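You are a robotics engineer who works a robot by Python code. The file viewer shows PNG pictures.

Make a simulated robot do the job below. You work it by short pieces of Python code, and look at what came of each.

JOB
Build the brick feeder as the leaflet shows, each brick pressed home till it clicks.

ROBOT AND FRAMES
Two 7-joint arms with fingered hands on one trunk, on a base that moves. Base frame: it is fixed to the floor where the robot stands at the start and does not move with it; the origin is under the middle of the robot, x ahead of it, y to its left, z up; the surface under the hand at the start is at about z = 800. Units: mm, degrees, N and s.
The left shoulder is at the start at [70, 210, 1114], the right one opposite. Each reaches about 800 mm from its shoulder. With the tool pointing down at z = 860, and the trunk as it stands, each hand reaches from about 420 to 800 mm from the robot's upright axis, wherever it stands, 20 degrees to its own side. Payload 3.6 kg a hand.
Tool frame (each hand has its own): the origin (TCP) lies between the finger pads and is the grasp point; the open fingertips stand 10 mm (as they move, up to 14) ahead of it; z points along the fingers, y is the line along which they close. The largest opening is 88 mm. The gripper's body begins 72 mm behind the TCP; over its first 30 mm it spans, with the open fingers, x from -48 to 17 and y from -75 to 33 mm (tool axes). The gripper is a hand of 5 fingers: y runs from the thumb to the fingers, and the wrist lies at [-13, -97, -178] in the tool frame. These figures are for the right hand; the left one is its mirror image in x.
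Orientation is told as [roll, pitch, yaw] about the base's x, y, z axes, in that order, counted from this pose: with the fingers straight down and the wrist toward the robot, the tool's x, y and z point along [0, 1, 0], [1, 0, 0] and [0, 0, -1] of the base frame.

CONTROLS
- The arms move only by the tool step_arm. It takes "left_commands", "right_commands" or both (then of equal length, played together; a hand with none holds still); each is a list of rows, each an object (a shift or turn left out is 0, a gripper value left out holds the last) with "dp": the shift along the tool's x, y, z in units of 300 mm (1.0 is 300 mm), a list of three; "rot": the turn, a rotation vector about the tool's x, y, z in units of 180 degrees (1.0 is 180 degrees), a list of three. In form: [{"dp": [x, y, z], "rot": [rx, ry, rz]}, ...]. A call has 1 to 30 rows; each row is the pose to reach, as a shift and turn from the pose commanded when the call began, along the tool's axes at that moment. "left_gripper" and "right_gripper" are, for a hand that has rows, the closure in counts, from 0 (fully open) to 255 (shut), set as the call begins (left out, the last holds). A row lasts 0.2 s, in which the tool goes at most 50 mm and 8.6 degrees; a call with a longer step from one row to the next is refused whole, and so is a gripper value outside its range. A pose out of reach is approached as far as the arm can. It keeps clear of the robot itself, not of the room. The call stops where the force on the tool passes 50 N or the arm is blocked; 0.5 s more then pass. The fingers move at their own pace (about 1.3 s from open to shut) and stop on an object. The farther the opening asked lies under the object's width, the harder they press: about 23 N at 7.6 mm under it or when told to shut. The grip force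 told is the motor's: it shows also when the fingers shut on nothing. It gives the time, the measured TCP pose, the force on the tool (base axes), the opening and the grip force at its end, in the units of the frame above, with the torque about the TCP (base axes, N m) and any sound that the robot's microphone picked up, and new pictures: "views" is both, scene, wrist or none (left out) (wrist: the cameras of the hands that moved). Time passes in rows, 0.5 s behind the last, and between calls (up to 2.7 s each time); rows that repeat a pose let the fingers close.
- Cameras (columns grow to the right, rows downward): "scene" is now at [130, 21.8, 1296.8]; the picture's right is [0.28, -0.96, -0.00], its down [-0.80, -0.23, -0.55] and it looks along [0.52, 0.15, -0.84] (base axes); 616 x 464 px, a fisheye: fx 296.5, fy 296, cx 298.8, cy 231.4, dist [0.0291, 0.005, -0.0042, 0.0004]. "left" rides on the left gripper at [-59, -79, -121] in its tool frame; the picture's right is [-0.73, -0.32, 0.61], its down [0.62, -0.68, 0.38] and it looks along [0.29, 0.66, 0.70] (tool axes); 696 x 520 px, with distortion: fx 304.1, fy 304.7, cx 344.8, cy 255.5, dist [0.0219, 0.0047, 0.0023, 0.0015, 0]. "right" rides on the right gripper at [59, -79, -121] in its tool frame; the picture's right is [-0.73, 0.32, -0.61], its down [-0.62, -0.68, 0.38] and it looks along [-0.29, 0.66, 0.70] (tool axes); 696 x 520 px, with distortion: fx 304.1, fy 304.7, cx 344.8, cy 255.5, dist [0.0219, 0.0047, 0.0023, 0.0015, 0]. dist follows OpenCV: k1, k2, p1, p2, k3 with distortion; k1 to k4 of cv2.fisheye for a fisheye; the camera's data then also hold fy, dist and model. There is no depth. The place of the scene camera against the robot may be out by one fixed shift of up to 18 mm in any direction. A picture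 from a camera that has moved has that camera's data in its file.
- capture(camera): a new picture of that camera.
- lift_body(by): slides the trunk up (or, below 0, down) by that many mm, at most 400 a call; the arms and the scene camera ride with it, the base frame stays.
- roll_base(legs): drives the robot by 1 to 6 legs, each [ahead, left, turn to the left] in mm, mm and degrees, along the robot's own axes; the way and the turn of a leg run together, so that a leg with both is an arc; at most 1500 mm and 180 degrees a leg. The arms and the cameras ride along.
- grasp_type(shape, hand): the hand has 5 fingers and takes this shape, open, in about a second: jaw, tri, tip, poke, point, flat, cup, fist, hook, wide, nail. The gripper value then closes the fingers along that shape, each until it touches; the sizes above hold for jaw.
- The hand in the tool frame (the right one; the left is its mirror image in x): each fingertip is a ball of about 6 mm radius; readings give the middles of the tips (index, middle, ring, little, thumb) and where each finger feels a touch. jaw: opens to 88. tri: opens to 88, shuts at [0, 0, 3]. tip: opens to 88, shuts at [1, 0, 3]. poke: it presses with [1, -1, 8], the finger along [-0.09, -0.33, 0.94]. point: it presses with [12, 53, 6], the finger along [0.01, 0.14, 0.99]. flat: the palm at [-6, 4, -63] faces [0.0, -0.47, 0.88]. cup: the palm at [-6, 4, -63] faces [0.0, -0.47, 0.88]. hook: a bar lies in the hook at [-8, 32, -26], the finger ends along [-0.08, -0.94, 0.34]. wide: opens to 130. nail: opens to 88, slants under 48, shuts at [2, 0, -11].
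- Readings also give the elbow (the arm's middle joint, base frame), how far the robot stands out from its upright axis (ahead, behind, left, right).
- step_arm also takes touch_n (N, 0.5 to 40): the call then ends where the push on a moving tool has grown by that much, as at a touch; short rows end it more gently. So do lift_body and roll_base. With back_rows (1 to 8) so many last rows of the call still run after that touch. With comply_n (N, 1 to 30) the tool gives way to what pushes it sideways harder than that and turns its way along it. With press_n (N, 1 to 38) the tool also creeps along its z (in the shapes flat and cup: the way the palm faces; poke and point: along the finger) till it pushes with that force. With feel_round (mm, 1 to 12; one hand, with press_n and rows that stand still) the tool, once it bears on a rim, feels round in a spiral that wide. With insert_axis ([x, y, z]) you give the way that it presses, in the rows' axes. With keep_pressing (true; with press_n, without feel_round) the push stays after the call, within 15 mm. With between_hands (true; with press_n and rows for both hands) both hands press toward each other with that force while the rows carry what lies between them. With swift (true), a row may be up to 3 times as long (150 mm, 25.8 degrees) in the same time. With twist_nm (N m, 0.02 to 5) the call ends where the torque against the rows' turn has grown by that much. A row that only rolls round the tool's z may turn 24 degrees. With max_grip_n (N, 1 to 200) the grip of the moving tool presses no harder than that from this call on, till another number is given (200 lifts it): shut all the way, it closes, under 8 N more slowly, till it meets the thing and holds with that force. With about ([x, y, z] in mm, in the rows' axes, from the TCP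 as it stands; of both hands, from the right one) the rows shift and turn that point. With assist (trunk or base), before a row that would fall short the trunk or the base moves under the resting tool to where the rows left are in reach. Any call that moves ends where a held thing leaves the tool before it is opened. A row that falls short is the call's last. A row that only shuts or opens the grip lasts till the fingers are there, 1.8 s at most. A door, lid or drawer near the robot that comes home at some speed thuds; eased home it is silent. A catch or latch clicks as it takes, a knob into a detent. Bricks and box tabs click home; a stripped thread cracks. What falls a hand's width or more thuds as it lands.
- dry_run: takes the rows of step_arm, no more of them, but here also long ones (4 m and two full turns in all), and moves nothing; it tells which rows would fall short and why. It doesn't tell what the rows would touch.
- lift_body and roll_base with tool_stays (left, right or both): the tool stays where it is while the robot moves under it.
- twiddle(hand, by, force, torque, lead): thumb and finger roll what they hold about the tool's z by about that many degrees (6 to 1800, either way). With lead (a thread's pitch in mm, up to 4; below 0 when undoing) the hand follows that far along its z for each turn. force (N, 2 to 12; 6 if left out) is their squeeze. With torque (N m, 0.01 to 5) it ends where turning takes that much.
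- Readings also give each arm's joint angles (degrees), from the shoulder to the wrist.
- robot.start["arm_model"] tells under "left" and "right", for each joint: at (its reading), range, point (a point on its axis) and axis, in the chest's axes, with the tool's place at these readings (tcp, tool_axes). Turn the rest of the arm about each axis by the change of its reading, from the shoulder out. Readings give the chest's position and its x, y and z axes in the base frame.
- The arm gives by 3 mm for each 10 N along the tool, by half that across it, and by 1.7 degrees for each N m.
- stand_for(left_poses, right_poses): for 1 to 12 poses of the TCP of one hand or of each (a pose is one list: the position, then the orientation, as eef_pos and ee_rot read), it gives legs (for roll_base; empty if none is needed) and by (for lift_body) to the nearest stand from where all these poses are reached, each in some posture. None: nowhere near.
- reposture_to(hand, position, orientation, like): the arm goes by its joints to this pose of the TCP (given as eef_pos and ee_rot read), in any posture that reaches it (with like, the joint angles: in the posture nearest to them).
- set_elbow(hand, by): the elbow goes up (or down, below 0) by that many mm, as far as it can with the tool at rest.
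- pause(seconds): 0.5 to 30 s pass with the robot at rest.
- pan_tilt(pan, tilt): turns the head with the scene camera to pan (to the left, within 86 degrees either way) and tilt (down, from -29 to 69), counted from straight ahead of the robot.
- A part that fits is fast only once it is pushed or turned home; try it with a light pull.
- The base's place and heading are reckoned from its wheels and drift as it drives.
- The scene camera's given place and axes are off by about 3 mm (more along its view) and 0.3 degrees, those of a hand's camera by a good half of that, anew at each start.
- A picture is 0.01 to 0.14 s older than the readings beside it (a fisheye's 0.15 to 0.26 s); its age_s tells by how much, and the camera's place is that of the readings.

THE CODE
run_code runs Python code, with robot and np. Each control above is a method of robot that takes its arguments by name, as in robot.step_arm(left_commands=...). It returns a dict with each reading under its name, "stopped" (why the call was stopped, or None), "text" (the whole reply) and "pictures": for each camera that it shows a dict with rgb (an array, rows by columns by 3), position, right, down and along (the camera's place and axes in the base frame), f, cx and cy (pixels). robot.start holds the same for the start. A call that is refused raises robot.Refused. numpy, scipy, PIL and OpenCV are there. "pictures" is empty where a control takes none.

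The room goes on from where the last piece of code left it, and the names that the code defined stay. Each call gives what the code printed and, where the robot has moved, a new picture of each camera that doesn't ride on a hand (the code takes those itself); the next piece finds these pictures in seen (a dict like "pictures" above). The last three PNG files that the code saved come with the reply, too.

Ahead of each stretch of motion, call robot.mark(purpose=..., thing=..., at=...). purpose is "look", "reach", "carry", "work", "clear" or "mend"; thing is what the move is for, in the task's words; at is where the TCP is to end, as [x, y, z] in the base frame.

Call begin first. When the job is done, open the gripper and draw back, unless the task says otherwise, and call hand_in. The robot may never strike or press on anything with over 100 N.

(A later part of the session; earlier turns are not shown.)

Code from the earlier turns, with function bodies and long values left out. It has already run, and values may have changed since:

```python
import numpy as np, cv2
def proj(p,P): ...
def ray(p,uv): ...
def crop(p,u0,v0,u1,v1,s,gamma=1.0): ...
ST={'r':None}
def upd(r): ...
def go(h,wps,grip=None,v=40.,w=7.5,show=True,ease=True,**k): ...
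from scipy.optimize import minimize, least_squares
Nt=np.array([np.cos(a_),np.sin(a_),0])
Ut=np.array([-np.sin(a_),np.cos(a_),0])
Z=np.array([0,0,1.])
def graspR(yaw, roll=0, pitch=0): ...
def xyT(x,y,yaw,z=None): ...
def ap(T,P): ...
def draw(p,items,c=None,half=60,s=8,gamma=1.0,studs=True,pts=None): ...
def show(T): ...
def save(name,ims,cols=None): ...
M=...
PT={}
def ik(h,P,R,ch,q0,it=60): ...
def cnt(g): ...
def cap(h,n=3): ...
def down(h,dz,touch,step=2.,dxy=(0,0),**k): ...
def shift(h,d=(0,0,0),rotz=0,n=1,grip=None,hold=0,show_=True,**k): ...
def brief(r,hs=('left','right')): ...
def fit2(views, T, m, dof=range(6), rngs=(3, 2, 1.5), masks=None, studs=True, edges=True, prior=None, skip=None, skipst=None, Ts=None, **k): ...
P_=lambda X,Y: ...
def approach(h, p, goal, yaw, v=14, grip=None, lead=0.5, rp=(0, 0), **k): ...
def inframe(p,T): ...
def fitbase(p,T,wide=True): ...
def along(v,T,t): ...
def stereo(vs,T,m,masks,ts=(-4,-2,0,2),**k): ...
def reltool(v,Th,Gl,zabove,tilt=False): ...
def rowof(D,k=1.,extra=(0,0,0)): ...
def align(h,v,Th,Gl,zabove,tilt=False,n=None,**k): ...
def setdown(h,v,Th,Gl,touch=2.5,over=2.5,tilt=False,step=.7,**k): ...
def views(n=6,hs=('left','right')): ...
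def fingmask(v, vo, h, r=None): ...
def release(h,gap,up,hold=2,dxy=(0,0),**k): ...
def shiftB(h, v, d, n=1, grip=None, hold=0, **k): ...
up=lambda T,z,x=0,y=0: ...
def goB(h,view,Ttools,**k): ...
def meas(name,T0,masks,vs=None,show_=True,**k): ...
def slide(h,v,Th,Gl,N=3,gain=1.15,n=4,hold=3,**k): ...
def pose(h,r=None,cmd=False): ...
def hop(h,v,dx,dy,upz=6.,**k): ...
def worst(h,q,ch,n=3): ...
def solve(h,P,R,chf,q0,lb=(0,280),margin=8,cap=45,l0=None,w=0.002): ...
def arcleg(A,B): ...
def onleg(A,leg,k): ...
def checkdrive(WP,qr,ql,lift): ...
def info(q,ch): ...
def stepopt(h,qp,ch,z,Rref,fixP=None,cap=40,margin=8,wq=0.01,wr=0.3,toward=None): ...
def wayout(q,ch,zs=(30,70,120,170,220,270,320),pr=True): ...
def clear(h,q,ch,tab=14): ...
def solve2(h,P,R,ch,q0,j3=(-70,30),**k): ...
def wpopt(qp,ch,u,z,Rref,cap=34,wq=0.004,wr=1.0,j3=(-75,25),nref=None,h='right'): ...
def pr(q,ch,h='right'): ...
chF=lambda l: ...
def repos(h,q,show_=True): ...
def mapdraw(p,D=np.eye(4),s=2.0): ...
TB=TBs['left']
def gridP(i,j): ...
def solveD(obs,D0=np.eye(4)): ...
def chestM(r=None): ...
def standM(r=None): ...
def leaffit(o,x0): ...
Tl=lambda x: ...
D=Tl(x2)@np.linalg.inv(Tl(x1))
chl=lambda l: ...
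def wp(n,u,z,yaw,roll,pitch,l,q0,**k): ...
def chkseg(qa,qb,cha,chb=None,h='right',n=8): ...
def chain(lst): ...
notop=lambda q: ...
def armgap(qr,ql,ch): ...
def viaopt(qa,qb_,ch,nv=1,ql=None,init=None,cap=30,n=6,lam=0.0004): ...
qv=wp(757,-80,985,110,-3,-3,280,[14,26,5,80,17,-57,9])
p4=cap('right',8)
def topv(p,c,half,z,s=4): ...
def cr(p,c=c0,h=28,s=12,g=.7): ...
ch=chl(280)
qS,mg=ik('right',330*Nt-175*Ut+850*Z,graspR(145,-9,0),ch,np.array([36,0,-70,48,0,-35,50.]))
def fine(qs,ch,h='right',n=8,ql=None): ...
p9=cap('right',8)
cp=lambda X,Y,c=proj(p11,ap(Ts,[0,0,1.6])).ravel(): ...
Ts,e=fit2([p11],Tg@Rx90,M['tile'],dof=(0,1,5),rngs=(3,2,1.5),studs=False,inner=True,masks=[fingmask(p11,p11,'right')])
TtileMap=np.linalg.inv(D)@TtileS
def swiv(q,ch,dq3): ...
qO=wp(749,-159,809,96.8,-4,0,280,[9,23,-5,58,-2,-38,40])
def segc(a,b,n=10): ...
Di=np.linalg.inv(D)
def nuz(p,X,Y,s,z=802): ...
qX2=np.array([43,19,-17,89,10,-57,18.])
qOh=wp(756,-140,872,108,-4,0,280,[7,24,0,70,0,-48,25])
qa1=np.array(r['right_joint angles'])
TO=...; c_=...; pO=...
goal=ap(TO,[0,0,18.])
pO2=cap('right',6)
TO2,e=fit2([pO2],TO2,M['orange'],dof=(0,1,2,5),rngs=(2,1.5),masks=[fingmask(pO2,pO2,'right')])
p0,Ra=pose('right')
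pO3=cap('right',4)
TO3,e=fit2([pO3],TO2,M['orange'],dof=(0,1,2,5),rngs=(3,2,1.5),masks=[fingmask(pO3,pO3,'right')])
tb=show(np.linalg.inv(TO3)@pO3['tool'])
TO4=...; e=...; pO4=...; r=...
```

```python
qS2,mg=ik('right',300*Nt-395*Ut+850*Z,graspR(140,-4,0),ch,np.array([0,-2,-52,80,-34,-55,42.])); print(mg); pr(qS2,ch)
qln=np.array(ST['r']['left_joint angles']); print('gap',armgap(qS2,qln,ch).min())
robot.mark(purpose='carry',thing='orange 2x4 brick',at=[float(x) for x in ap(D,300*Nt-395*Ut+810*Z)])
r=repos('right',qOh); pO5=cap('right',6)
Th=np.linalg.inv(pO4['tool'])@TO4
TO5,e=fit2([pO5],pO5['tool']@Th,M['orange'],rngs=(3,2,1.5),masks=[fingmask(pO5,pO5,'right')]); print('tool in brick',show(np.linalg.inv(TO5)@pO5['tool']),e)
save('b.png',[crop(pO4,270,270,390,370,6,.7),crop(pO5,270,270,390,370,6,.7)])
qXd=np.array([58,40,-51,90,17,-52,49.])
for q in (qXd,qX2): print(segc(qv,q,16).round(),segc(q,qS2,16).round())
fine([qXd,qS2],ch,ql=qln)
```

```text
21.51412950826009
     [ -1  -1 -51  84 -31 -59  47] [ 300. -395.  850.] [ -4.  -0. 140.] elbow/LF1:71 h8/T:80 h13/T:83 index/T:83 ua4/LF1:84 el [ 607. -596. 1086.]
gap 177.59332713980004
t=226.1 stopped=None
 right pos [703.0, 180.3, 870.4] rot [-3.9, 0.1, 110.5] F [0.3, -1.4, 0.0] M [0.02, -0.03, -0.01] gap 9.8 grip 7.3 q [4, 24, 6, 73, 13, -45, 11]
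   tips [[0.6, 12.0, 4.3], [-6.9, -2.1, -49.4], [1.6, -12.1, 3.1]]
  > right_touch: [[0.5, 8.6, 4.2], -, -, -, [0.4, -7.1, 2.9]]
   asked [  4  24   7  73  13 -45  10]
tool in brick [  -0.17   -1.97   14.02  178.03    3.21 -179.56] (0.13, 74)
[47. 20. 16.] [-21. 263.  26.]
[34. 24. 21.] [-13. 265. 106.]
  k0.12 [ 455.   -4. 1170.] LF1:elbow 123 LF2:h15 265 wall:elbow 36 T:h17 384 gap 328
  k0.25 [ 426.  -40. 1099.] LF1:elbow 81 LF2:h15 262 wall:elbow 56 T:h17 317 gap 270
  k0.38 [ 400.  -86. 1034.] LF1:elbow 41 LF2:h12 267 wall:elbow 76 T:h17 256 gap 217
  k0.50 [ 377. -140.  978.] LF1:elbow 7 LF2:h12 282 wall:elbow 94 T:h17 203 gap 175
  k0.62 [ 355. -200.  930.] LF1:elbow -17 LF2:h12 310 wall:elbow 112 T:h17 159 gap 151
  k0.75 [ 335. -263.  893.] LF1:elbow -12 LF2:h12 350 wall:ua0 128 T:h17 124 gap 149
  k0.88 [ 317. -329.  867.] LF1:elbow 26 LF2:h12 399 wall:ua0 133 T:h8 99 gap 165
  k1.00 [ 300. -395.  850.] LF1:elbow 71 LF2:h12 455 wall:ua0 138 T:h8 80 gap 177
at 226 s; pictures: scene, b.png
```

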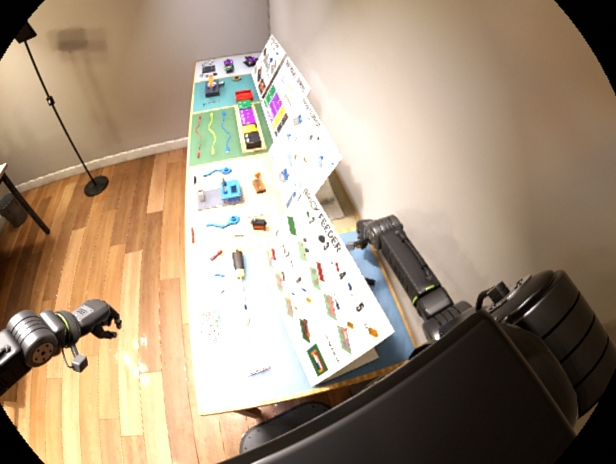

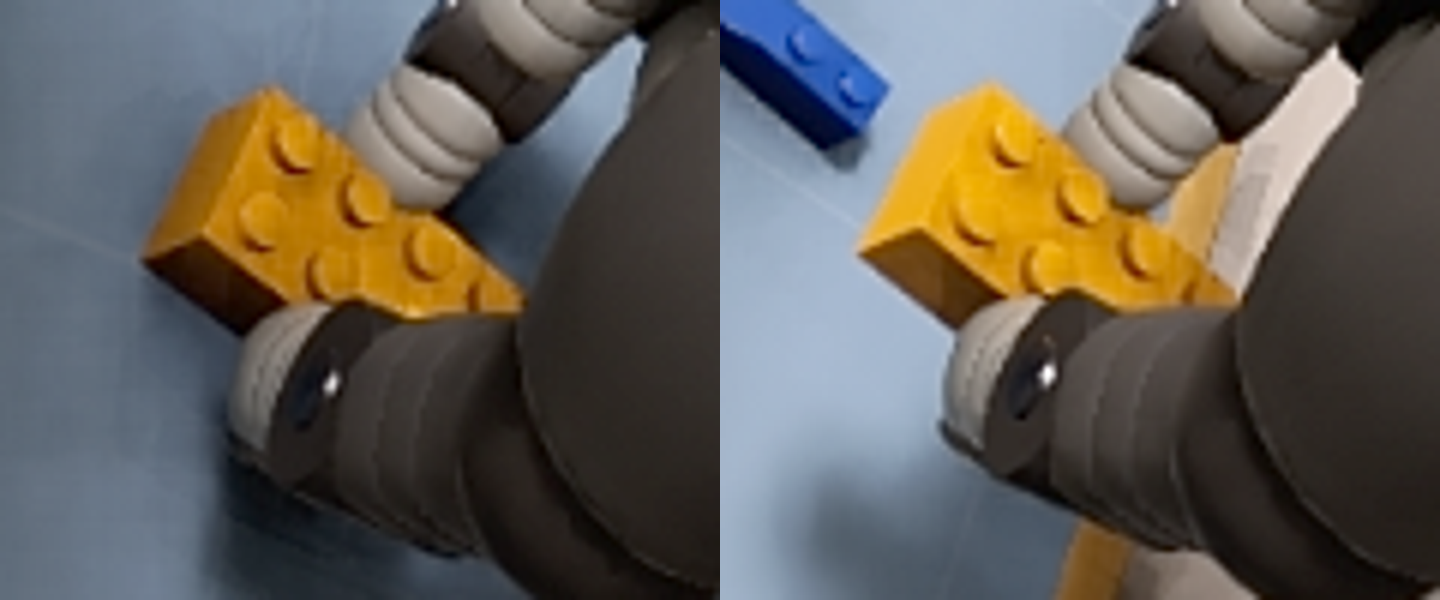

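```python
for (n_,u_,yaw,l) in [(265,-150,135,280),(265,-150,135,250),(265,-150,120,280),(262,-175,125,280),(262,-175,115,280)]:
    c2=chl(l)
    q1,mg1=ik('right',n_*Nt+u_*Ut+850*Z,graspR(yaw,-4,0),ch,qS); q2,mg2=ik('right',n_*Nt+u_*Ut+809*Z,graspR(yaw,-4,0),c2,q1)
    print(n_,u_,yaw,l,round(mg1),round(mg2)); pr(q1,ch); pr(q2,c2); print('   ',segc(qXd,q1,12).round(),segc(qX2,q1,12).round(),armgap(q2,qln,c2).min().round())
```

```text
265 -150 135 280 -99 -99
     [  52  -17 -127   12   57  -28   67] [ 288. -161.  842.] [ -5.   1. 134.] h8/T:72 index/T:75 h13/T:75 h17/T:79 thumb/T:79 el [ 474. -418. 1203.]
     [  46  -16 -146    4   70  -20   72] [ 337. -162.  808.] [ -5.  -1. 132.] h8/T:38 h13/T:41 index/T:41 h17/T:43 thumb/T:44 el [ 491. -440. 1176.]
    [ 83. 253.  40.] [ 61. 301. 121.] 166.0
265 -150 135 250 -99 -99
     [  52  -17 -127   12   57  -28   67] [ 288. -161.  842.] [ -5.   1. 134.] h8/T:72 index/T:75 h13/T:75 h17/T:79 thumb/T:79 el [ 474. -418. 1203.]
     [  48  -19 -134    1   70  -23   59] [ 305. -161.  804.] [ -5.   0. 133.] h8/T:34 h13/T:37 index/T:37 h17/T:40 thumb/T:40 el [ 469. -443. 1160.]
    [ 83. 253.  40.] [ 61. 301. 121.] 129.0
265 -150 120 280 -99 -99
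     [ 47 -19 -64  13  -3 -41  72] [ 279. -161.  862.] [ -4.  -0. 120.] h8/T:92 h13/T:95 index/T:95 h17/T:98 thumb/T:98 el [ 462. -424. 1209.]
     [ 43 -17 -45  13 -22 -39  70] [ 307. -162.  842.] [ -5.  -0. 119.] h8/T:72 h13/T:75 index/T:75 h17/T:78 thumb/T:78 el [ 473. -427. 1200.]
    [ 90. 263.  40.] [ 59. 287. 119.] 113.0
262 -175 125 280 -99 -99
     [ 46 -11 -82  29   9 -47  75] [ 270. -183.  856.] [ -4.  -0. 125.] h8/T:86 h13/T:89 index/T:89 h17/T:92 thumb/T:92 el [ 497. -414. 1190.]
     [ 47 -10 -98  29  15 -44  86] [ 286. -197.  830.] [ -4.  -1. 125.] h8/T:61 h13/T:63 index/T:64 h17/T:66 thumb/T:66 el [ 503. -416. 1187.]
    [ 80. 267.  37.] [ 58. 294. 116.] 99.0
262 -175 115 280 -99 -99
     [ 45 -18 -73  19   1 -49  81] [ 272. -184.  858.] [ -4.  -0. 115.] h8/T:88 h13/T:91 index/T:91 h17/T:94 thumb/T:94 el [ 468. -429. 1199.]
     [ 42 -16 -75  19  -1 -47  84] [ 288. -197.  834.] [ -4.  -0. 116.] h8/T:65 h13/T:67 index/T:68 h17/T:70 thumb/T:70 el [ 475. -438. 1188.]
    [ 84. 262.  40.] [ 58. 289. 119.] 89.0
at 226 s; pictures: none, as the robot has not moved
```

```python
n_,u_,yaw=356,-232,168
for seed in (qS,[40,10,-85,60,30,-35,20]):
    q1,mg1=ik('right',n_*Nt+u_*Ut+852*Z,graspR(yaw,-4,0),ch,np.array(seed,float)); print(mg1); pr(q1,ch)
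qS2,_,c=solve('right',n_*Nt+u_*Ut+852*Z,graspR(yaw,-4,0),chl,q1,lb=(280,280),cap=50,w=0.003); pr(qS2,chl(280))
qS20,_,c=solve('right',n_*Nt+u_*Ut+812*Z,graspR(yaw,-4,0),chl,qS2,lb=(280,280),cap=50,w=0.003); pr(qS20,chl(280))
print(segc(qXd,qS2,12).round(),segc(qX2,qS2,12).round(),armgap(qS20,qln,ch).min().round())
im=np.ascontiguousarray(mapdraw(p9,D,2))
Tn=D@xyT(*(n_*Nt+u_*Ut)[:2],yaw-90,798)
save('a.png',[draw(p9,[(Tn,M['orange']),(Ts,M['tile'])],c=(250,370),half=150,s=3.5)])
```

```text
45.10636951390033
     [ 41  22 -85  72  23 -32  34] [ 356. -232.  852.] [ -4.  -0. 168.] fa0/LF1:14 fa1/LF1:21 fa2/LF1:32 elbow/LF1:40 fa3/LF1:44 el [ 671. -386. 1173.]
44.7527217242556
     [ 38  22 -80  72  24 -33  29] [ 356. -232.  852.] [ -4.  -0. 168.] fa0/LF1:9 fa1/LF1:18 fa2/LF1:30 elbow/LF1:31 fa3/LF1:42 el [ 672. -395. 1164.]
     [  56   20 -110   71   19  -26   61] [ 356. -232.  852.] [ -4.   0. 168.] fa1/LF1:50 fa0/LF1:50 fa2/LF1:54 fa3/LF1:62 fa4/LF1:70 el [ 651. -349. 1219.]
     [  55   14 -118   59   11  -19   75] [ 356. -232.  812.] [ -4.   0. 168.] h8/T:42 h13/T:45 index/T:45 h17/T:48 thumb/T:48 el [ 618. -357. 1208.]
[ 52. 280.  25.] [ 56. 302. 104.] 235.0
at 226 s; pictures: a.png
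```

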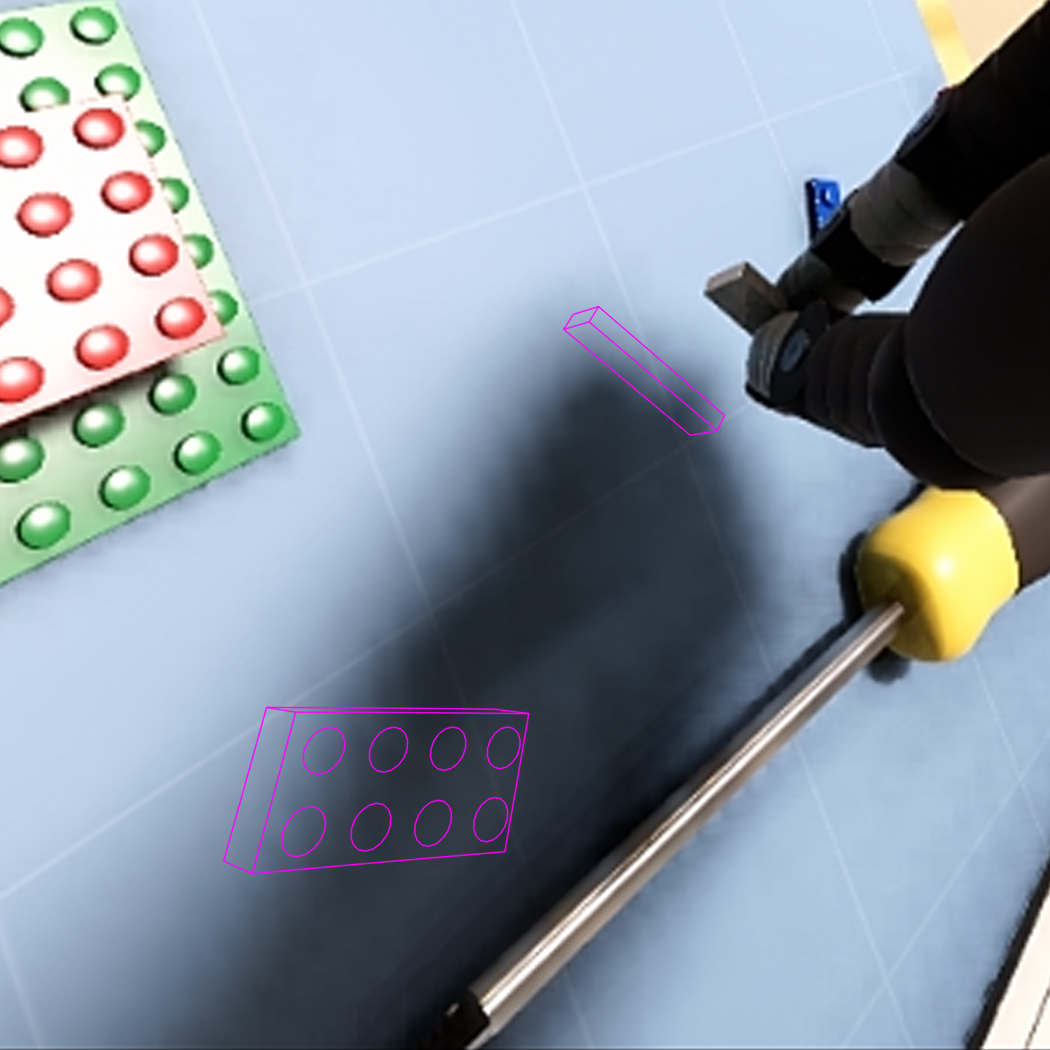

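```python
robot.mark(purpose='carry',thing='orange 2x4 brick',at=[float(x) for x in ap(D,n_*Nt+u_*Ut+810*Z)])
r=repos('right',qv); ok=r['right_finger_gap']>8.5
if ok:
    r=repos('right',qX2); qa1=np.array(r['right_joint angles']); pr(qa1,chestM()); c_=segc(qa1,qS2,14); print(c_.round())
    if c_.min()>12:
        r=repos('right',qS2); pr(np.array(r['right_joint angles']),chestM())
pO6=cap('right',6)
TO6,e=fit2([pO6],pO6['tool']@Th,M['orange'],rngs=(3,2,1.5),masks=[fingmask(pO6,pO6,'right')]); print('tool in brick',show(np.linalg.inv(TO6)@pO6['tool']),e,show(TO6))
save('b.png',[mapdraw(pO6,D,1.6)])
```

```text
t=227.1 stopped=None
 right pos [679.0, 231.7, 988.7] rot [-3.0, -3.0, 112.8] F [-1.1, -0.1, 0.1] M [0.01, -0.01, 0.0] gap 9.7 grip 6.9 q [12, 28, 10, 83, 18, -60, 6]
   tips [[0.6, 12.0, 4.3], [-6.9, -2.1, -49.4], [1.0, -10.8, 3.4]]
  > right_touch: [[1.6, 9.4, 2.9], -, -, -, [1.2, -6.2, 3.0]]
   asked [ 13  27  10  82  18 -60   5]
t=229.1 stopped=None
 right pos [382.1, 205.1, 1250.3] rot [-0.6, -33.9, 131.5] F [-0.8, -0.1, 0.8] M [0.02, -0.03, 0.02] gap 9.8 grip 6.9 q [58, 40, -51, 90, 16, -51, 49]
   tips [[0.6, 12.0, 4.3], [-6.9, -2.1, -49.4], [1.0, -10.8, 3.4]]
  > right_touch: [[0.8, 8.6, 3.2], -, -, -, [1.0, -7.3, 3.6]]
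   asked [ 43  19 -17  89  10 -57  18]
     [ 58  40 -51  90  16 -51  49] [ 479.   21. 1253.] [ -1. -34. 129.] elbow/wall:19 ua4/wall:24 ua3/wall:42 ua2/wall:61 ua1/wall:79 el [ 750. -339. 1278.]
[ 51. 285.  25.]
t=231.6 stopped=None
 right pos [380.4, -75.8, 852.7] rot [-3.8, 0.3, 170.7] F [-0.3, -0.4, 0.2] M [0.0, -0.01, 0.01] gap 9.8 grip 7.5 q [55, 21, -109, 72, 20, -27, 59]
   tips [[0.6, 12.0, 4.3], [-6.9, -2.1, -49.4], [1.0, -10.8, 3.4]]
  > right_touch: [[1.0, 8.6, 2.7], -, -, -, [0.7, -6.7, 2.8]]
   asked [  56   20 -110   71   19  -26   61]
     [  55   21 -109   72   20  -27   59] [ 356. -232.  854.] [ -4.   0. 168.] fa1/LF1:49 fa0/LF1:50 fa2/LF1:54 fa3/LF1:62 fa4/LF1:70 el [ 652. -349. 1218.]
tool in brick [ -0.11  -3.01  14.81 178.05   4.6  179.88] (0.08, 67) [375.96 -76.46 838.12  -2.12   0.69  80.7 ]
at 232 s; pictures: scene, b.png
```

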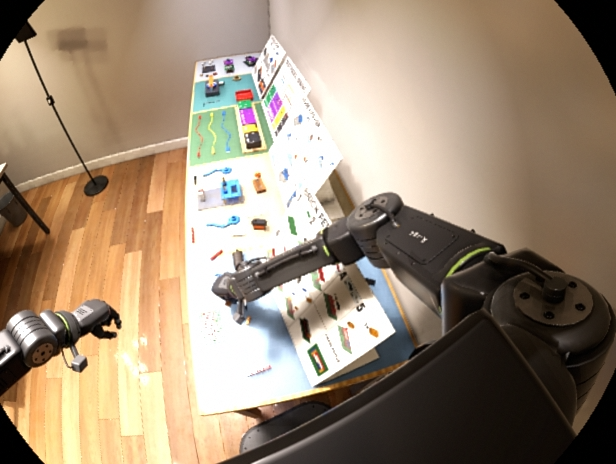

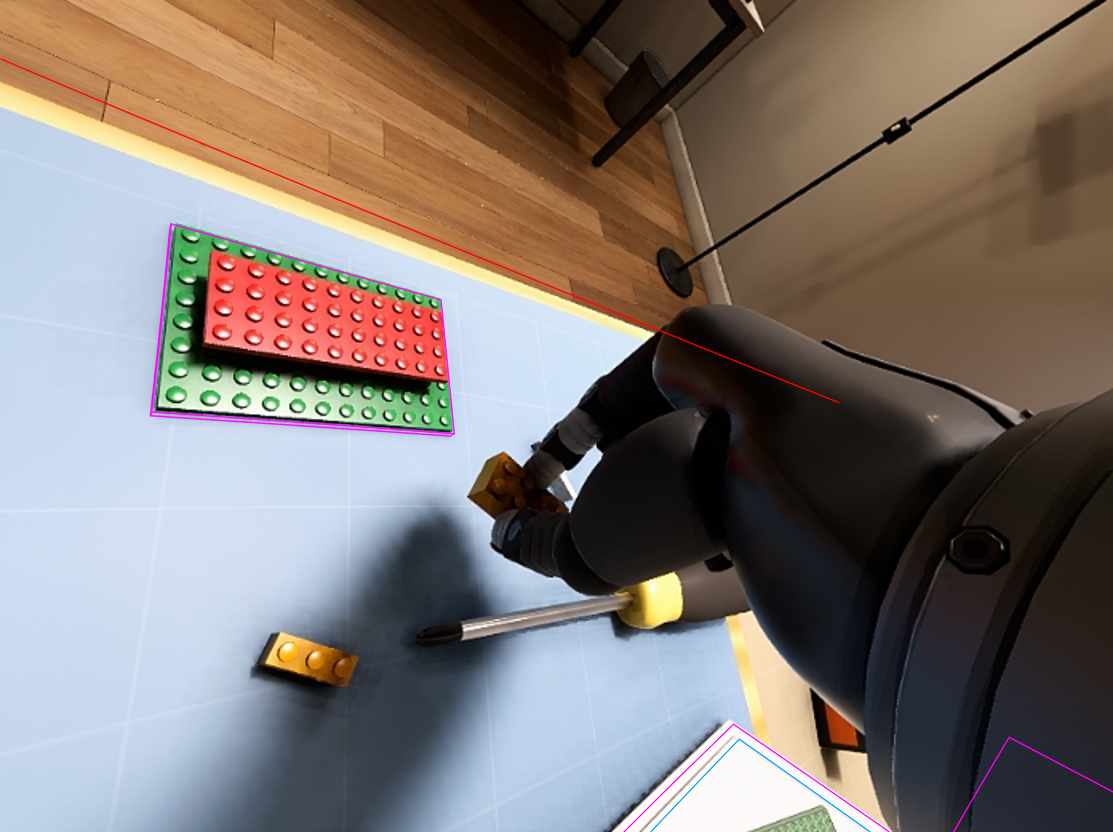

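```python
p0,Ra=pose('right')
r=go('right',[(p0+[-2,-1,-36],Ra)],v=14,show=False)
r=down('right',10,2.0,step=1.2)
robot.mark(purpose='clear',thing='orange 2x4 brick',at=[378.,-77.,852.])
r=release('right',24,40,hold=3); pr(np.array(r['right_joint angles']),chestM())
pO7=cap('right',6)
T0=xyT(TO6[0,3]-2,TO6[1,3]-1,80.7,797.5)
TO7,e=fit2([pO7],T0,M['orange'],dof=(0,1,5),rngs=(6,4,3,2),masks=[fingmask(pO7,pO7,'right')]); print(show(TO7),e)
TBr=fitbase(pO7,D@TB,wide=False)
print('orange in base frame',show(np.linalg.inv(TBr)@TO7))
save('b.png',[draw(pO7,[(TO7,M['orange']),(Ts,M['tile'])],c=(290,330),half=90,s=6,gamma=.7)])
```

```text
t=234.9 stopped=stopped in row 7 (right hand): the force on the tool changed by as much as was asked; the commanded pose now lies on the row's line, as far along as the tool got
 right pos [378.7, -76.8, 812.2] rot [-3.8, 0.3, 170.7] F [0.3, -0.1, 1.9] M [-0.03, 0.02, -0.02] gap 9.6 grip 7.4 q [50, 15, -108, 59, 18, -20, 58]
   tips [[0.6, 12.0, 4.3], [-6.9, -2.4, -49.1], [1.0, -10.8, 3.4]]
  > right_touch: [[1.3, 8.9, 2.3], -, -, -, [0.7, -7.1, 2.3]]
t=238.0 stopped=None
 right pos [378.4, -76.9, 852.1] rot [-3.8, 0.2, 170.7] F [-0.6, -0.4, 0.4] M [-0.01, 0.03, -0.01] gap 22.6 grip 0.1 q [54, 21, -107, 71, 20, -27, 58]
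   tips [[-0.3, 18.9, 4.2], [-7.0, -3.9, -39.9], [-0.1, -18.6, 2.9]]
     [  54   21 -107   71   20  -27   58] [ 354. -232.  854.] [ -4.   0. 168.] fa0/LF1:48 fa1/LF1:48 fa2/LF1:53 fa3/LF1:62 fa4/LF1:70 el [ 652. -352. 1215.]
[372.76 -78.19 797.5    0.     0.    80.01] (0.12, 117)
base right [ 338.18 -149.14  800.31    0.2     0.04  -62.21] (0.43, 190)
orange in base frame [-46.64  63.65  -3.06   0.13   0.15 142.22]
at 238 s; pictures: scene, b.png
```

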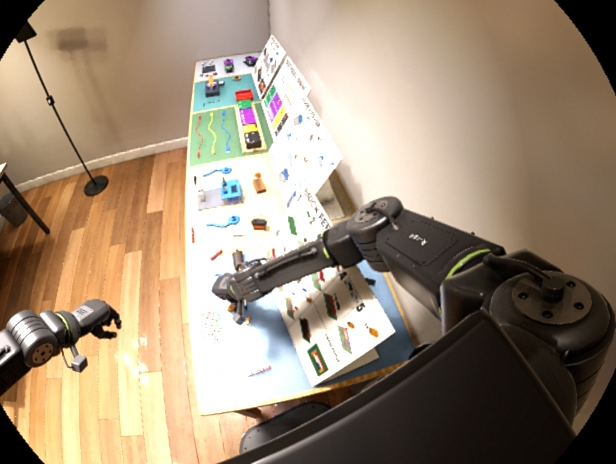

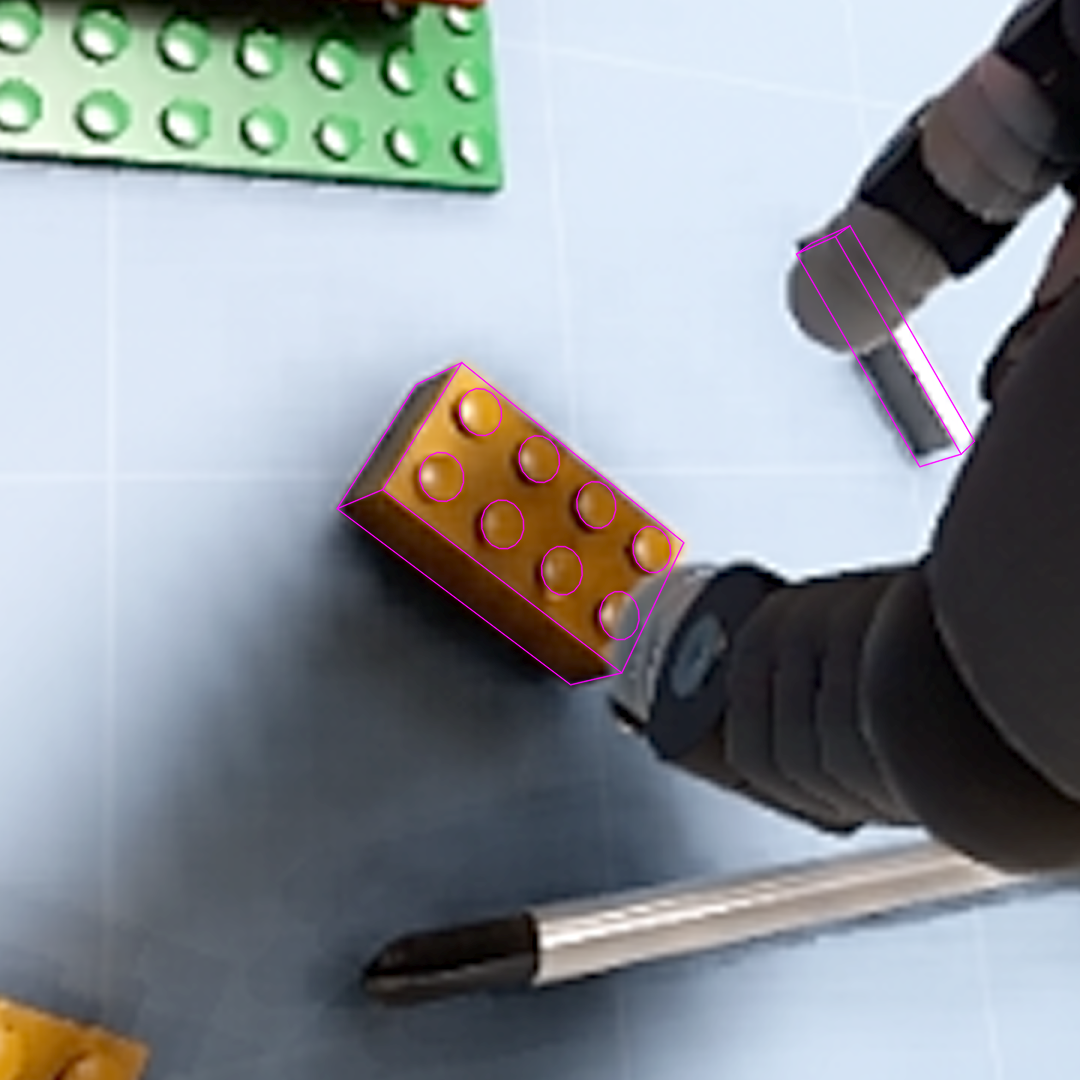

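```python
PT['orange']=Di@TO7; PT['tileS']=TtileMap
qBh=wp(744,-97,850,106,0,0,280,[18,26,-10,55,15,-38,20]); pr(qBh,chl(280))
qB=wp(742,-98,811,106,0,0,280,[28,28,-29,33,18,-24,32]); pr(qB,chl(280))
qcur=np.array(ST['r']['right_joint angles'])
print(segc(qcur,qXd,14).round(),segc(qv,qBh,16).round(),segc(qBh,qB).round())
E=M['slope']['E']; print(sorted(set((round(float(e[0][0]),1),round(float(e[0][2]),1)) for e in E)), M['slope']['st'])
```

```text
[ 16  28  -5  54  20 -36  16] [744. -97. 850.] [ -0.  -0. 106.] wrA/wall:26 elbow/wall:26 fa0/wall:27 fa1/wall:29 fa2/wall:31 el [ 742. -465. 1141.]
     [ 24  30 -23  38  26 -24  22] [742. -98. 811.] [ -0.  -0. 106.] wrA/wall:29 fa0/wall:29 fa1/wall:30 fa2/wall:32 elbow/wall:32 el [ 736. -436. 1155.]
[ 49. 279.  23.] [29. 70. 16.] [ 40. 116.  25.]
[(-15.9, 0.0), (-15.9, 9.6), (15.9, 0.0), (15.9, 9.6)] [[-12.    0.    9.6]
 [ -4.    0.    9.6]
 [  4.    0.    9.6]
 [ 12.    0.    9.6]]
at 238 s; pictures: none, as the robot has not moved
```

```python
robot.mark(purpose='reach',thing='blue curved slope 1x4',at=[677.,211.,811.])
r=repos('right',qXd); qa1=np.array(r['right_joint angles']); pr(qa1,chestM()); c_=segc(qa1,qv,20); print(c_.round())
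if c_.min()>10:
    r=repos('right',qv); qa2=np.array(r['right_joint angles']); c_=segc(qa2,qBh,14); print(c_.round())
    if c_.min()>10:
        r=repos('right',qBh); pr(np.array(r['right_joint angles']),chestM())
        pB=cap('right',8)
        TS,e=fit2([pB],xyT(674.6,210.4,18.7,797),M['slope'],dof=(0,1,5),rngs=(6,4,2)); print(show(TS),e,pB['tool'][:3,3])
        save('b.png',[draw(pB,[(TS,M['slope'])],half=45,s=12,gamma=.7)])
print(M['slope']['E'][:3])
```

```text
t=240.3 stopped=None
 right pos [388.3, 203.4, 1247.6] rot [-0.8, -32.9, 131.0] F [0.3, -0.4, 0.4] M [0.0, -0.01, -0.01] gap 22.6 grip 0.0 q [58, 41, -52, 91, 17, -52, 50]
   tips [[-0.3, 18.9, 4.2], [-7.0, -3.9, -39.9], [-0.1, -18.6, 2.9]]
   asked [ 58  40 -51  90  17 -52  49]
     [ 58  41 -52  91  17 -52  50] [ 484.   16. 1250.] [ -1. -33. 128.] elbow/wall:14 ua4/wall:19 ua3/wall:38 ua2/wall:58 ua1/wall:77 el [ 754. -341. 1282.]
[46. 22. 14.]
t=243.0 stopped=None
 right pos [677.9, 231.5, 988.8] rot [-2.8, -2.7, 112.8] F [0.6, -0.3, -0.2] M [0.03, 0.02, -0.06] gap 22.6 grip 0.1 q [12, 27, 10, 83, 18, -61, 5]
   tips [[-0.3, 18.9, 4.2], [-7.0, -3.9, -39.9], [-0.1, -18.6, 2.9]]
   asked [ 13  27  10  82  18 -60   5]
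[29. 70. 14.]
t=244.4 stopped=None
 right pos [674.1, 212.7, 850.4] rot [0.0, -0.2, 108.7] F [-0.4, -0.1, -0.6] M [0.02, -0.01, 0.03] gap 22.6 grip 0.1 q [15, 27, -3, 55, 19, -36, 14]
   tips [[-0.3, 18.9, 4.2], [-7.0, -3.9, -39.9], [-0.1, -18.6, 2.9]]
   asked [ 16  28  -5  54  20 -36  16]
     [ 15  27  -3  55  19 -36  14] [743. -98. 853.] [  0.  -0. 106.] wrA/wall:26 elbow/wall:28 fa0/wall:29 fa1/wall:31 fa2/wall:32 el [ 740. -469. 1139.]
[674.18 210.47 797.     0.     0.    18.83] (0.25, 62) [671.1  212.88 849.61]
[(array([-15.9,  -3.9,   0. ]), array([15.9, -3.9,  0. ]), array([ 0., -1.,  0.]), array([ 0.,  0., -1.])), (array([-15.9,  -3.9,   9.6]), array([15.9, -3.9,  9.6]), array([ 0., -1.,  0.]), array([0., 0., 1.])), (array([-15.9,   3.9,   0. ]), array([15.9,  3.9,  0. ]), array([0., 1., 0.]), array([ 0.,  0., -1.]))]
at 244 s; pictures: scene, b.png
```

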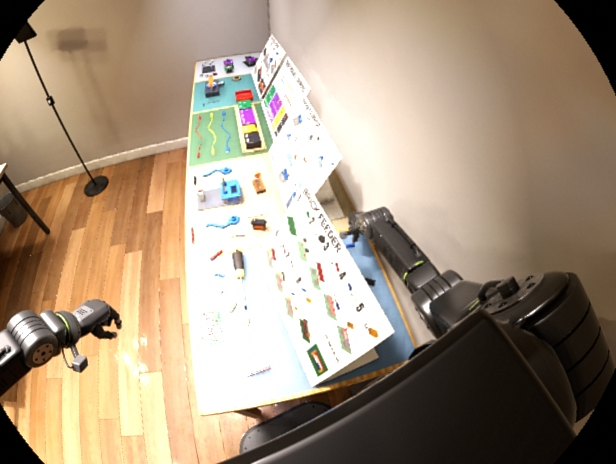

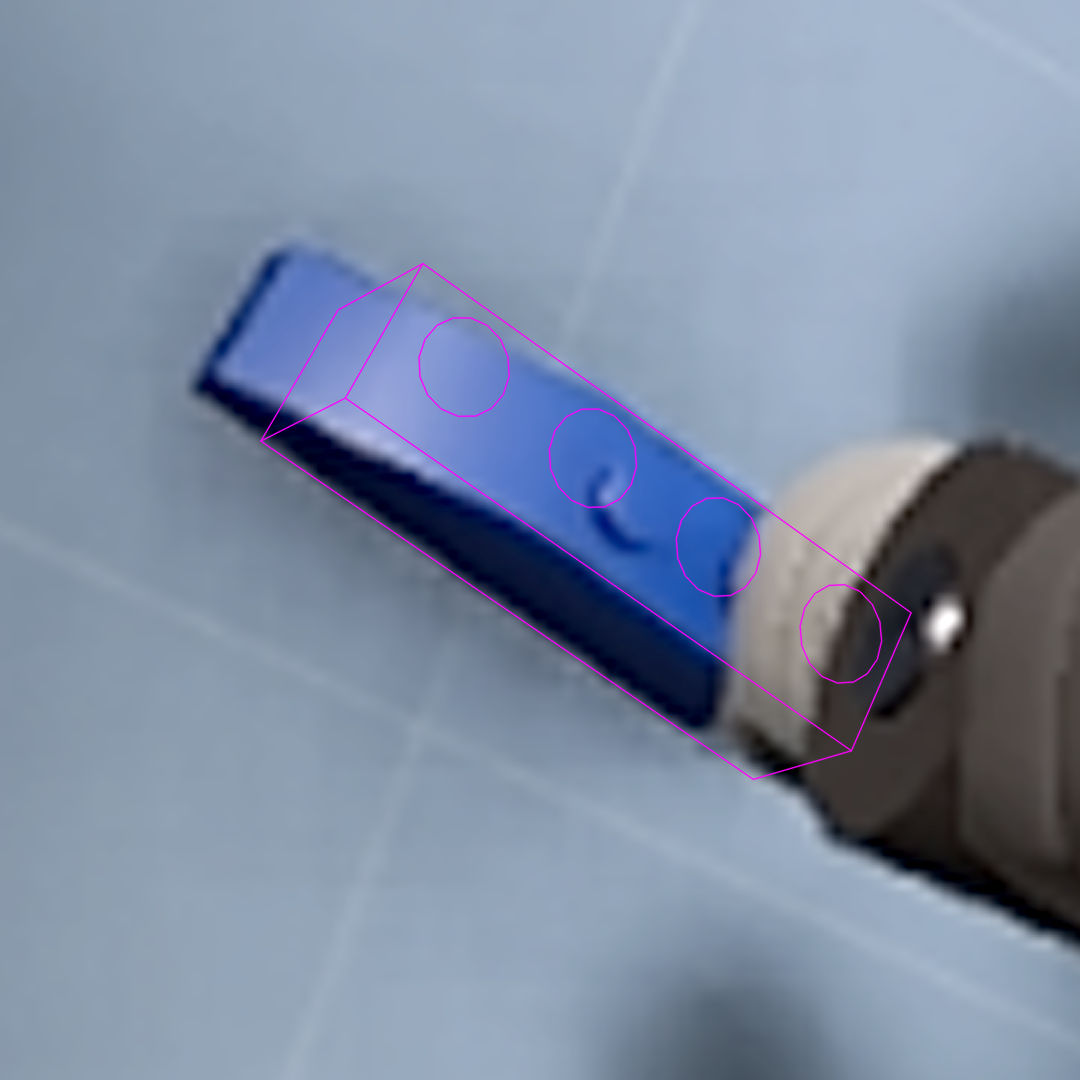

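```python
save('a.png',[crop(p4,160,328,265,415,12,0.6)])
```

```text
at 244 s; pictures: a.png
```

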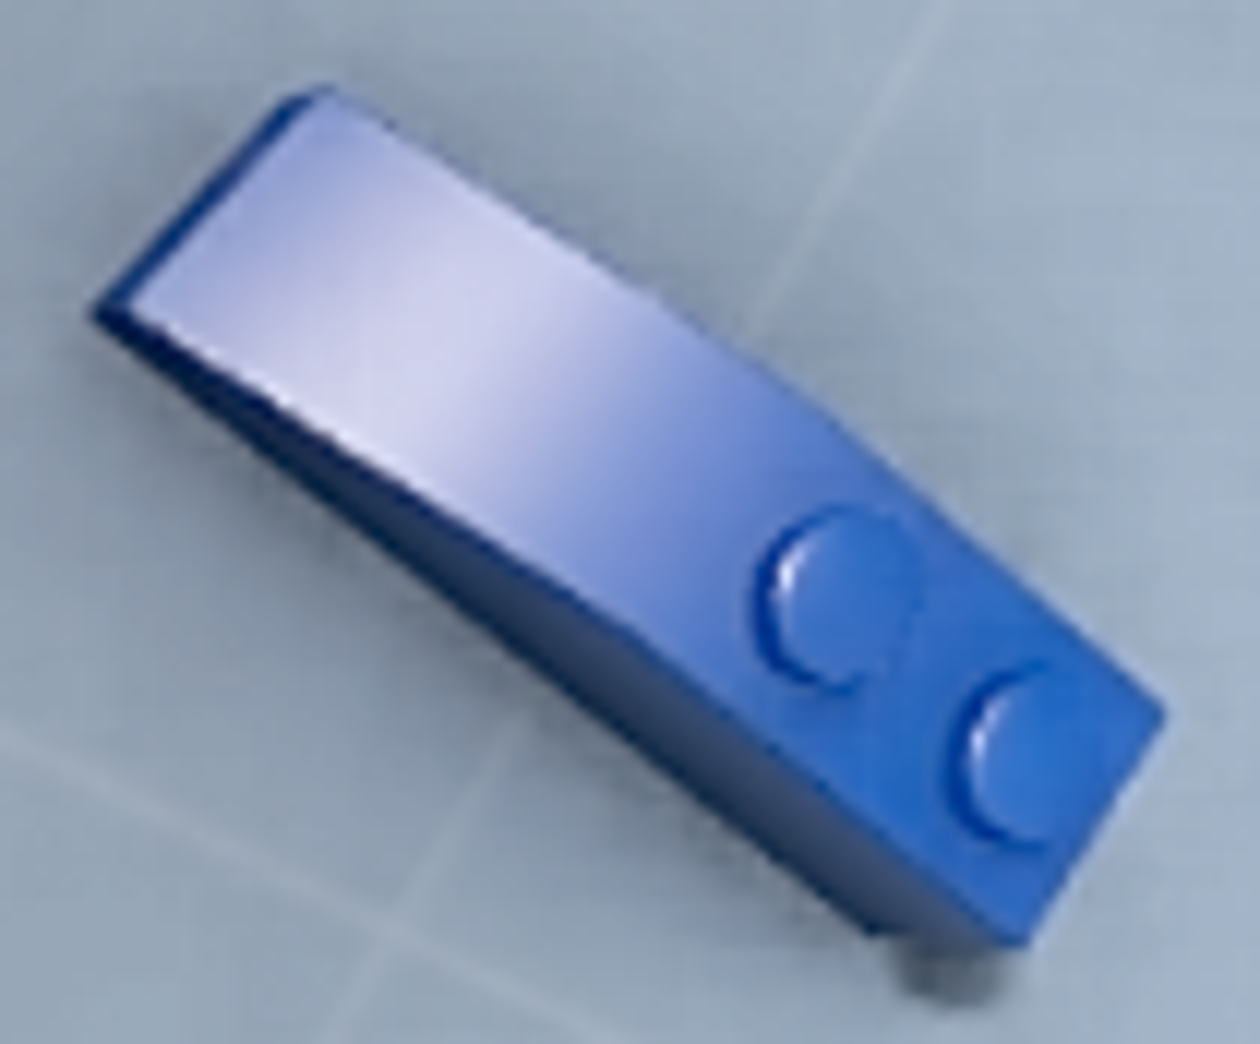

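```python
cp=lambda X,Y:np.array([160+(X+.5)/12-.5,328+(Y+.5)/12-.5])
def f(x):
    T=xyT(x[0],x[1],x[2],x[3]); h0,H=x[4],x[5]
    o=[([-15.9,-3.9,0],(90,316)),([-15.9,-3.9,h0],(128,305)),([-15.9,3.9,0],(288,98)),([-15.9,3.9,h0],(330,84)),([15.9,3.9,H],(1168,712)),([15.9,-3.9,H],(1022,950)),([15.9,-3.9,0],(868,934)),([4,0,H+1.7],(848,592)),([12,0,H+1.7],(1040,750))]
    return np.concatenate([proj(p4,ap(T,Q)).ravel()-cp(*uv) for Q,uv in o])
s=least_squares(f,[672,210,18.7,797,2,9.6]); print(s.x,s.fun.round(1))
Tsl=xyT(*s.x[:4]); Ti=np.linalg.inv(Tsl)
for y,pp in((-3.9,[(300,410),(450,503),(600,610),(750,724),(900,848)]),(3.9,[(500,197),(650,293),(800,398),(950,520)])):
    for uv in pp:
        o=ap(Ti,p4['position']); d=Ti[:3,:3]@np.ravel(ray(p4,cp(*uv))); t=(y-o[1])/d[1]; print(y,(o+t*d).round(2))
print(p4['tool'][:3,3])
```

```text
[671.1  209.18  18.38 796.4    3.22   9.62] [-0.2 -0.1 -0.1  0.1  0.2 -0.1  0.1  0.1  0.1 -0.3 -0.1 -0.2 -0.   0.3  0.2  0.  -0.2  0.1]
-3.9 [-10.83  -3.9    5.9 ]
-3.9 [-6.31 -3.9   8.03]
-3.9 [-1.15 -3.9   9.14]
-3.9 [ 4.43 -3.9   9.77]
-3.9 [10.7  -3.9   9.68]
3.9 [-10.29   3.9    5.29]
3.9 [-5.4  3.9  7.4]
3.9 [-0.1   3.9   8.97]
3.9 [6.06 3.9  9.47]
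[683.   268.3  809.32]
at 244 s; pictures: none, as the robot has not moved
```

```python
A_=lambda *a:np.array(a,float)
prof=[(-15.9,3.2),(-10.5,5.6),(-6,7.6),(-0.5,9.05),(4,9.6),(15.9,9.6)]
E=[]
for sg in(-1,1):
    E.append((A_(-15.9,3.9*sg,0),A_(15.9,3.9*sg,0),A_(0,sg,0),A_(0,0,-1)))
    for (x0,z0),(x1,z1) in zip(prof,prof[1:]):
        nn=A_(-(z1-z0),0,x1-x0); E.append((A_(x0,3.9*sg,z0),A_(x1,3.9*sg,z1),A_(0,sg,0),nn/np.linalg.norm(nn)))
    E.append((A_(-15.9,3.9*sg,0),A_(-15.9,3.9*sg,3.2),A_(0,sg,0),A_(-1,0,0)))
    E.append((A_(15.9,3.9*sg,0),A_(15.9,3.9*sg,9.6),A_(0,sg,0),A_(1,0,0)))
for x,z,n2 in((-15.9,0,A_(0,0,-1)),(-15.9,3.2,A_(-.4,0,.92)),(15.9,0,A_(0,0,-1)),(15.9,9.6,A_(0,0,1))):
    E.append((A_(x,-3.9,z),A_(x,3.9,z),A_(np.sign(x),0,0),n2))
M['slope']=dict(M['slope'],E=E,st=np.array([[4,0,9.6],[12,0,9.6]]))
T4_,e=fit2([p4],Tsl,M['slope'],dof=(0,1,2,5),rngs=(2,1.5,1.5),inner=True); print(show(T4_),e)
TS,e=fit2([pB],xyT(671.1,209.2,18.5,796.5),M['slope'],dof=(0,1,5),rngs=(5,3,2),masks=[fingmask(pB,pB,'right')],inner=True); print(show(TS),e)
goal=ap(TS,[2.6,-1.5,14.0]); d=goal-pB['tool'][:3,3]; print(d)
p0,Ra=pose('right')
r=upd(robot.reposture_to(hand='right',position=[float(x) for x in p0+d+[0,0,2]],orientation=[0,0,float(show(TS)[5]+90)],like=[float(x) for x in qB])); brief(r,('right',))
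pr(np.array(r['right_joint angles']),chestM())
pB2=cap('right',8); TS2,e=fit2([pB2],TS,M['slope'],dof=(0,1,5),rngs=(4,3,2),masks=[fingmask(pB2,pB2,'right')],inner=True); TS2,e=fit2([pB2],TS2,M['slope'],dof=(0,1,2,5),rngs=(2,1.5),masks=[fingmask(pB2,pB2,'right')],inner=True); print('tool in part',show(np.linalg.inv(TS2)@pB2['tool']),e)
save('b.png',[draw(pB2,[(TS2,M['slope'])],half=55,s=10,gamma=.7)])
```

```text
[671.04 208.97 796.9    0.     0.    18.58] (0.1, 96)
[669.94 209.27 796.5    0.     0.    18.65] (0.14, 88)
[  1.78  -4.2  -39.11]
t=245.5 stopped=None
 right pos [675.0, 208.9, 814.2] rot [0.0, -0.1, 108.7] F [-1.1, 0.5, 0.1] M [-0.04, -0.02, -0.07] gap 22.6 grip 0.0 q [20, 30, -18, 43, 24, -26, 22]
   tips [[-0.3, 18.9, 4.2], [-7.0, -3.9, -39.9], [-0.1, -18.6, 2.9]]
     [ 20  30 -18  43  24 -26  22] [ 745. -102.  816.] [ -0.  -0. 106.] fa0/wall:23 elbow/wall:25 wrA/wall:25 fa1/wall:25 fa2/wall:27 el [ 744. -448. 1149.]
tool in part [  2.16  -1.72  16.06 179.94   0.12 179.98] (0.15, 96)
at 245 s; pictures: scene, b.png
```

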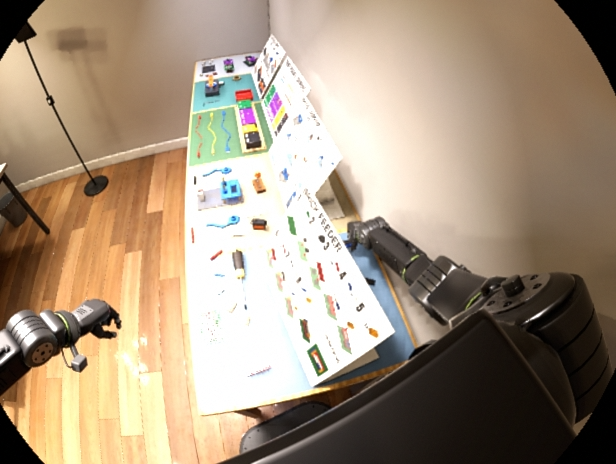

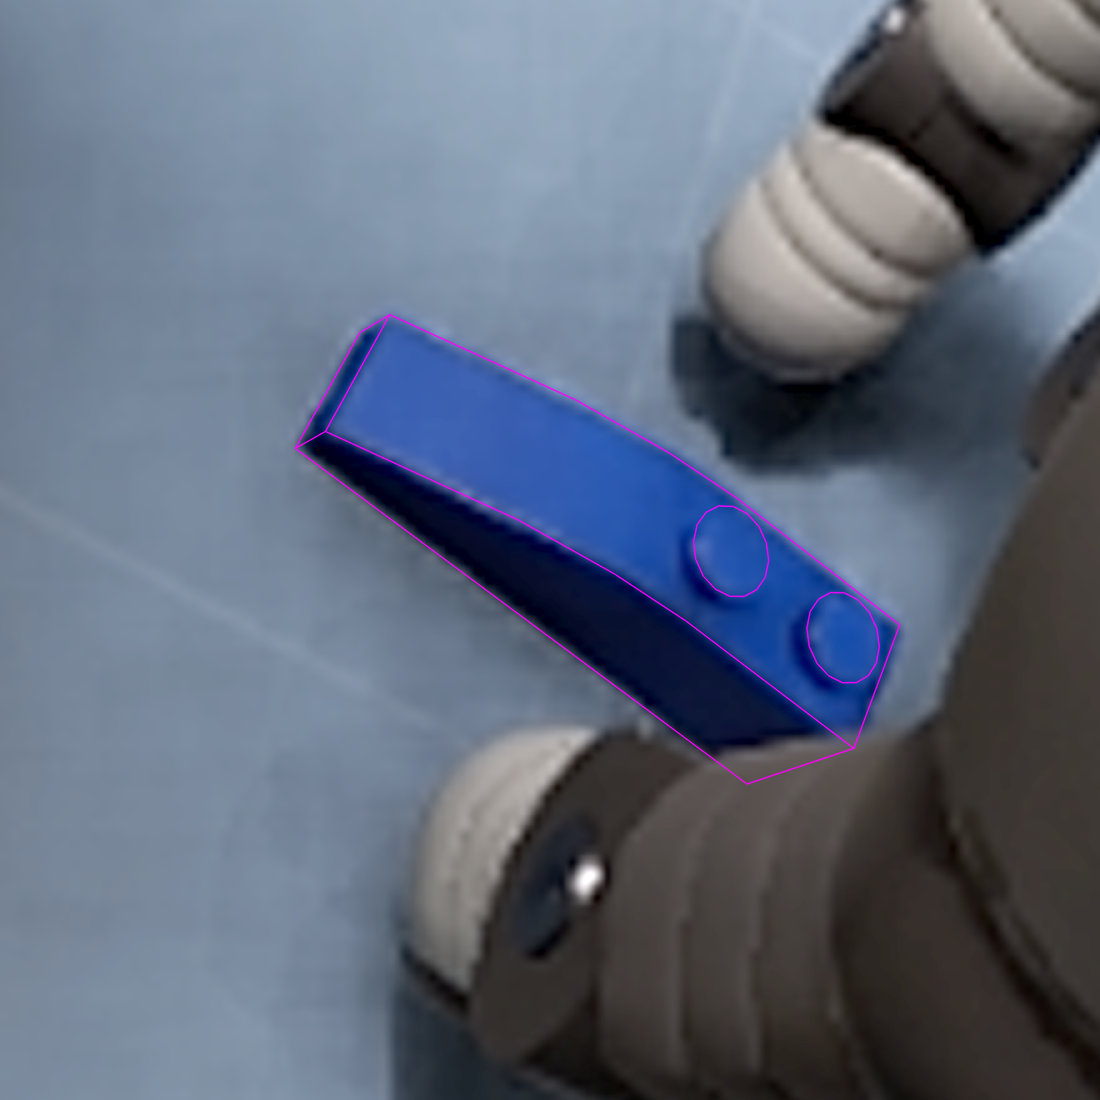

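```python
d=TS2[:3,:3]@np.array([0.7,0.2,-2.4])
r=shift('right',d,n=1,hold=8,grip=255,max_grip_n=7)
pB3=cap('right',8); TS3,e=fit2([pB3],TS2,M['slope'],dof=(0,1,5),rngs=(4,3,2),masks=[fingmask(pB3,pB3,'right')],inner=True); TS3,e=fit2([pB3],TS3,M['slope'],rngs=(2,1.5),masks=[fingmask(pB3,pB3,'right')],inner=True,prior=(TS3,(3,3,1,2,2,5))); print('tool in part',show(np.linalg.inv(TS3)@pB3['tool']),e)
ThS=np.linalg.inv(pB3['tool'])@TS3
save('b.png',[draw(pB3,[(TS3,M['slope'])],half=55,s=10,gamma=.7)])
pr(np.array(r['right_joint angles']),chestM())
```

```text
t=247.5 stopped=None
 right pos [675.7, 207.3, 811.4] rot [0.0, -0.1, 108.8] F [0.5, 0.5, 0.3] M [0.01, -0.01, -0.03] gap 1.7 grip 6.4 q [20, 29, -18, 42, 24, -26, 21]
   tips [[1.8, 5.5, 4.1], [-7.4, -3.0, -48.0], [0.7, -8.4, 1.8]]
  > right_mean force: [0.14, -0.08, -0.2]
  > right_touch: [[1.7, 2.7, 3.7], -, -, -, [-0.4, -4.9, 2.8]]
tool in part [  2.62  -0.95  15.05 179.2   -0.46 173.57] (0.16, 52)
     [ 20  29 -18  42  24 -26  21] [ 745. -102.  813.] [  0.  -0. 106.] fa0/wall:24 wrA/wall:25 fa1/wall:26 elbow/wall:26 fa2/wall:28 el [ 742. -447. 1149.]
at 248 s; pictures: scene, b.png
```

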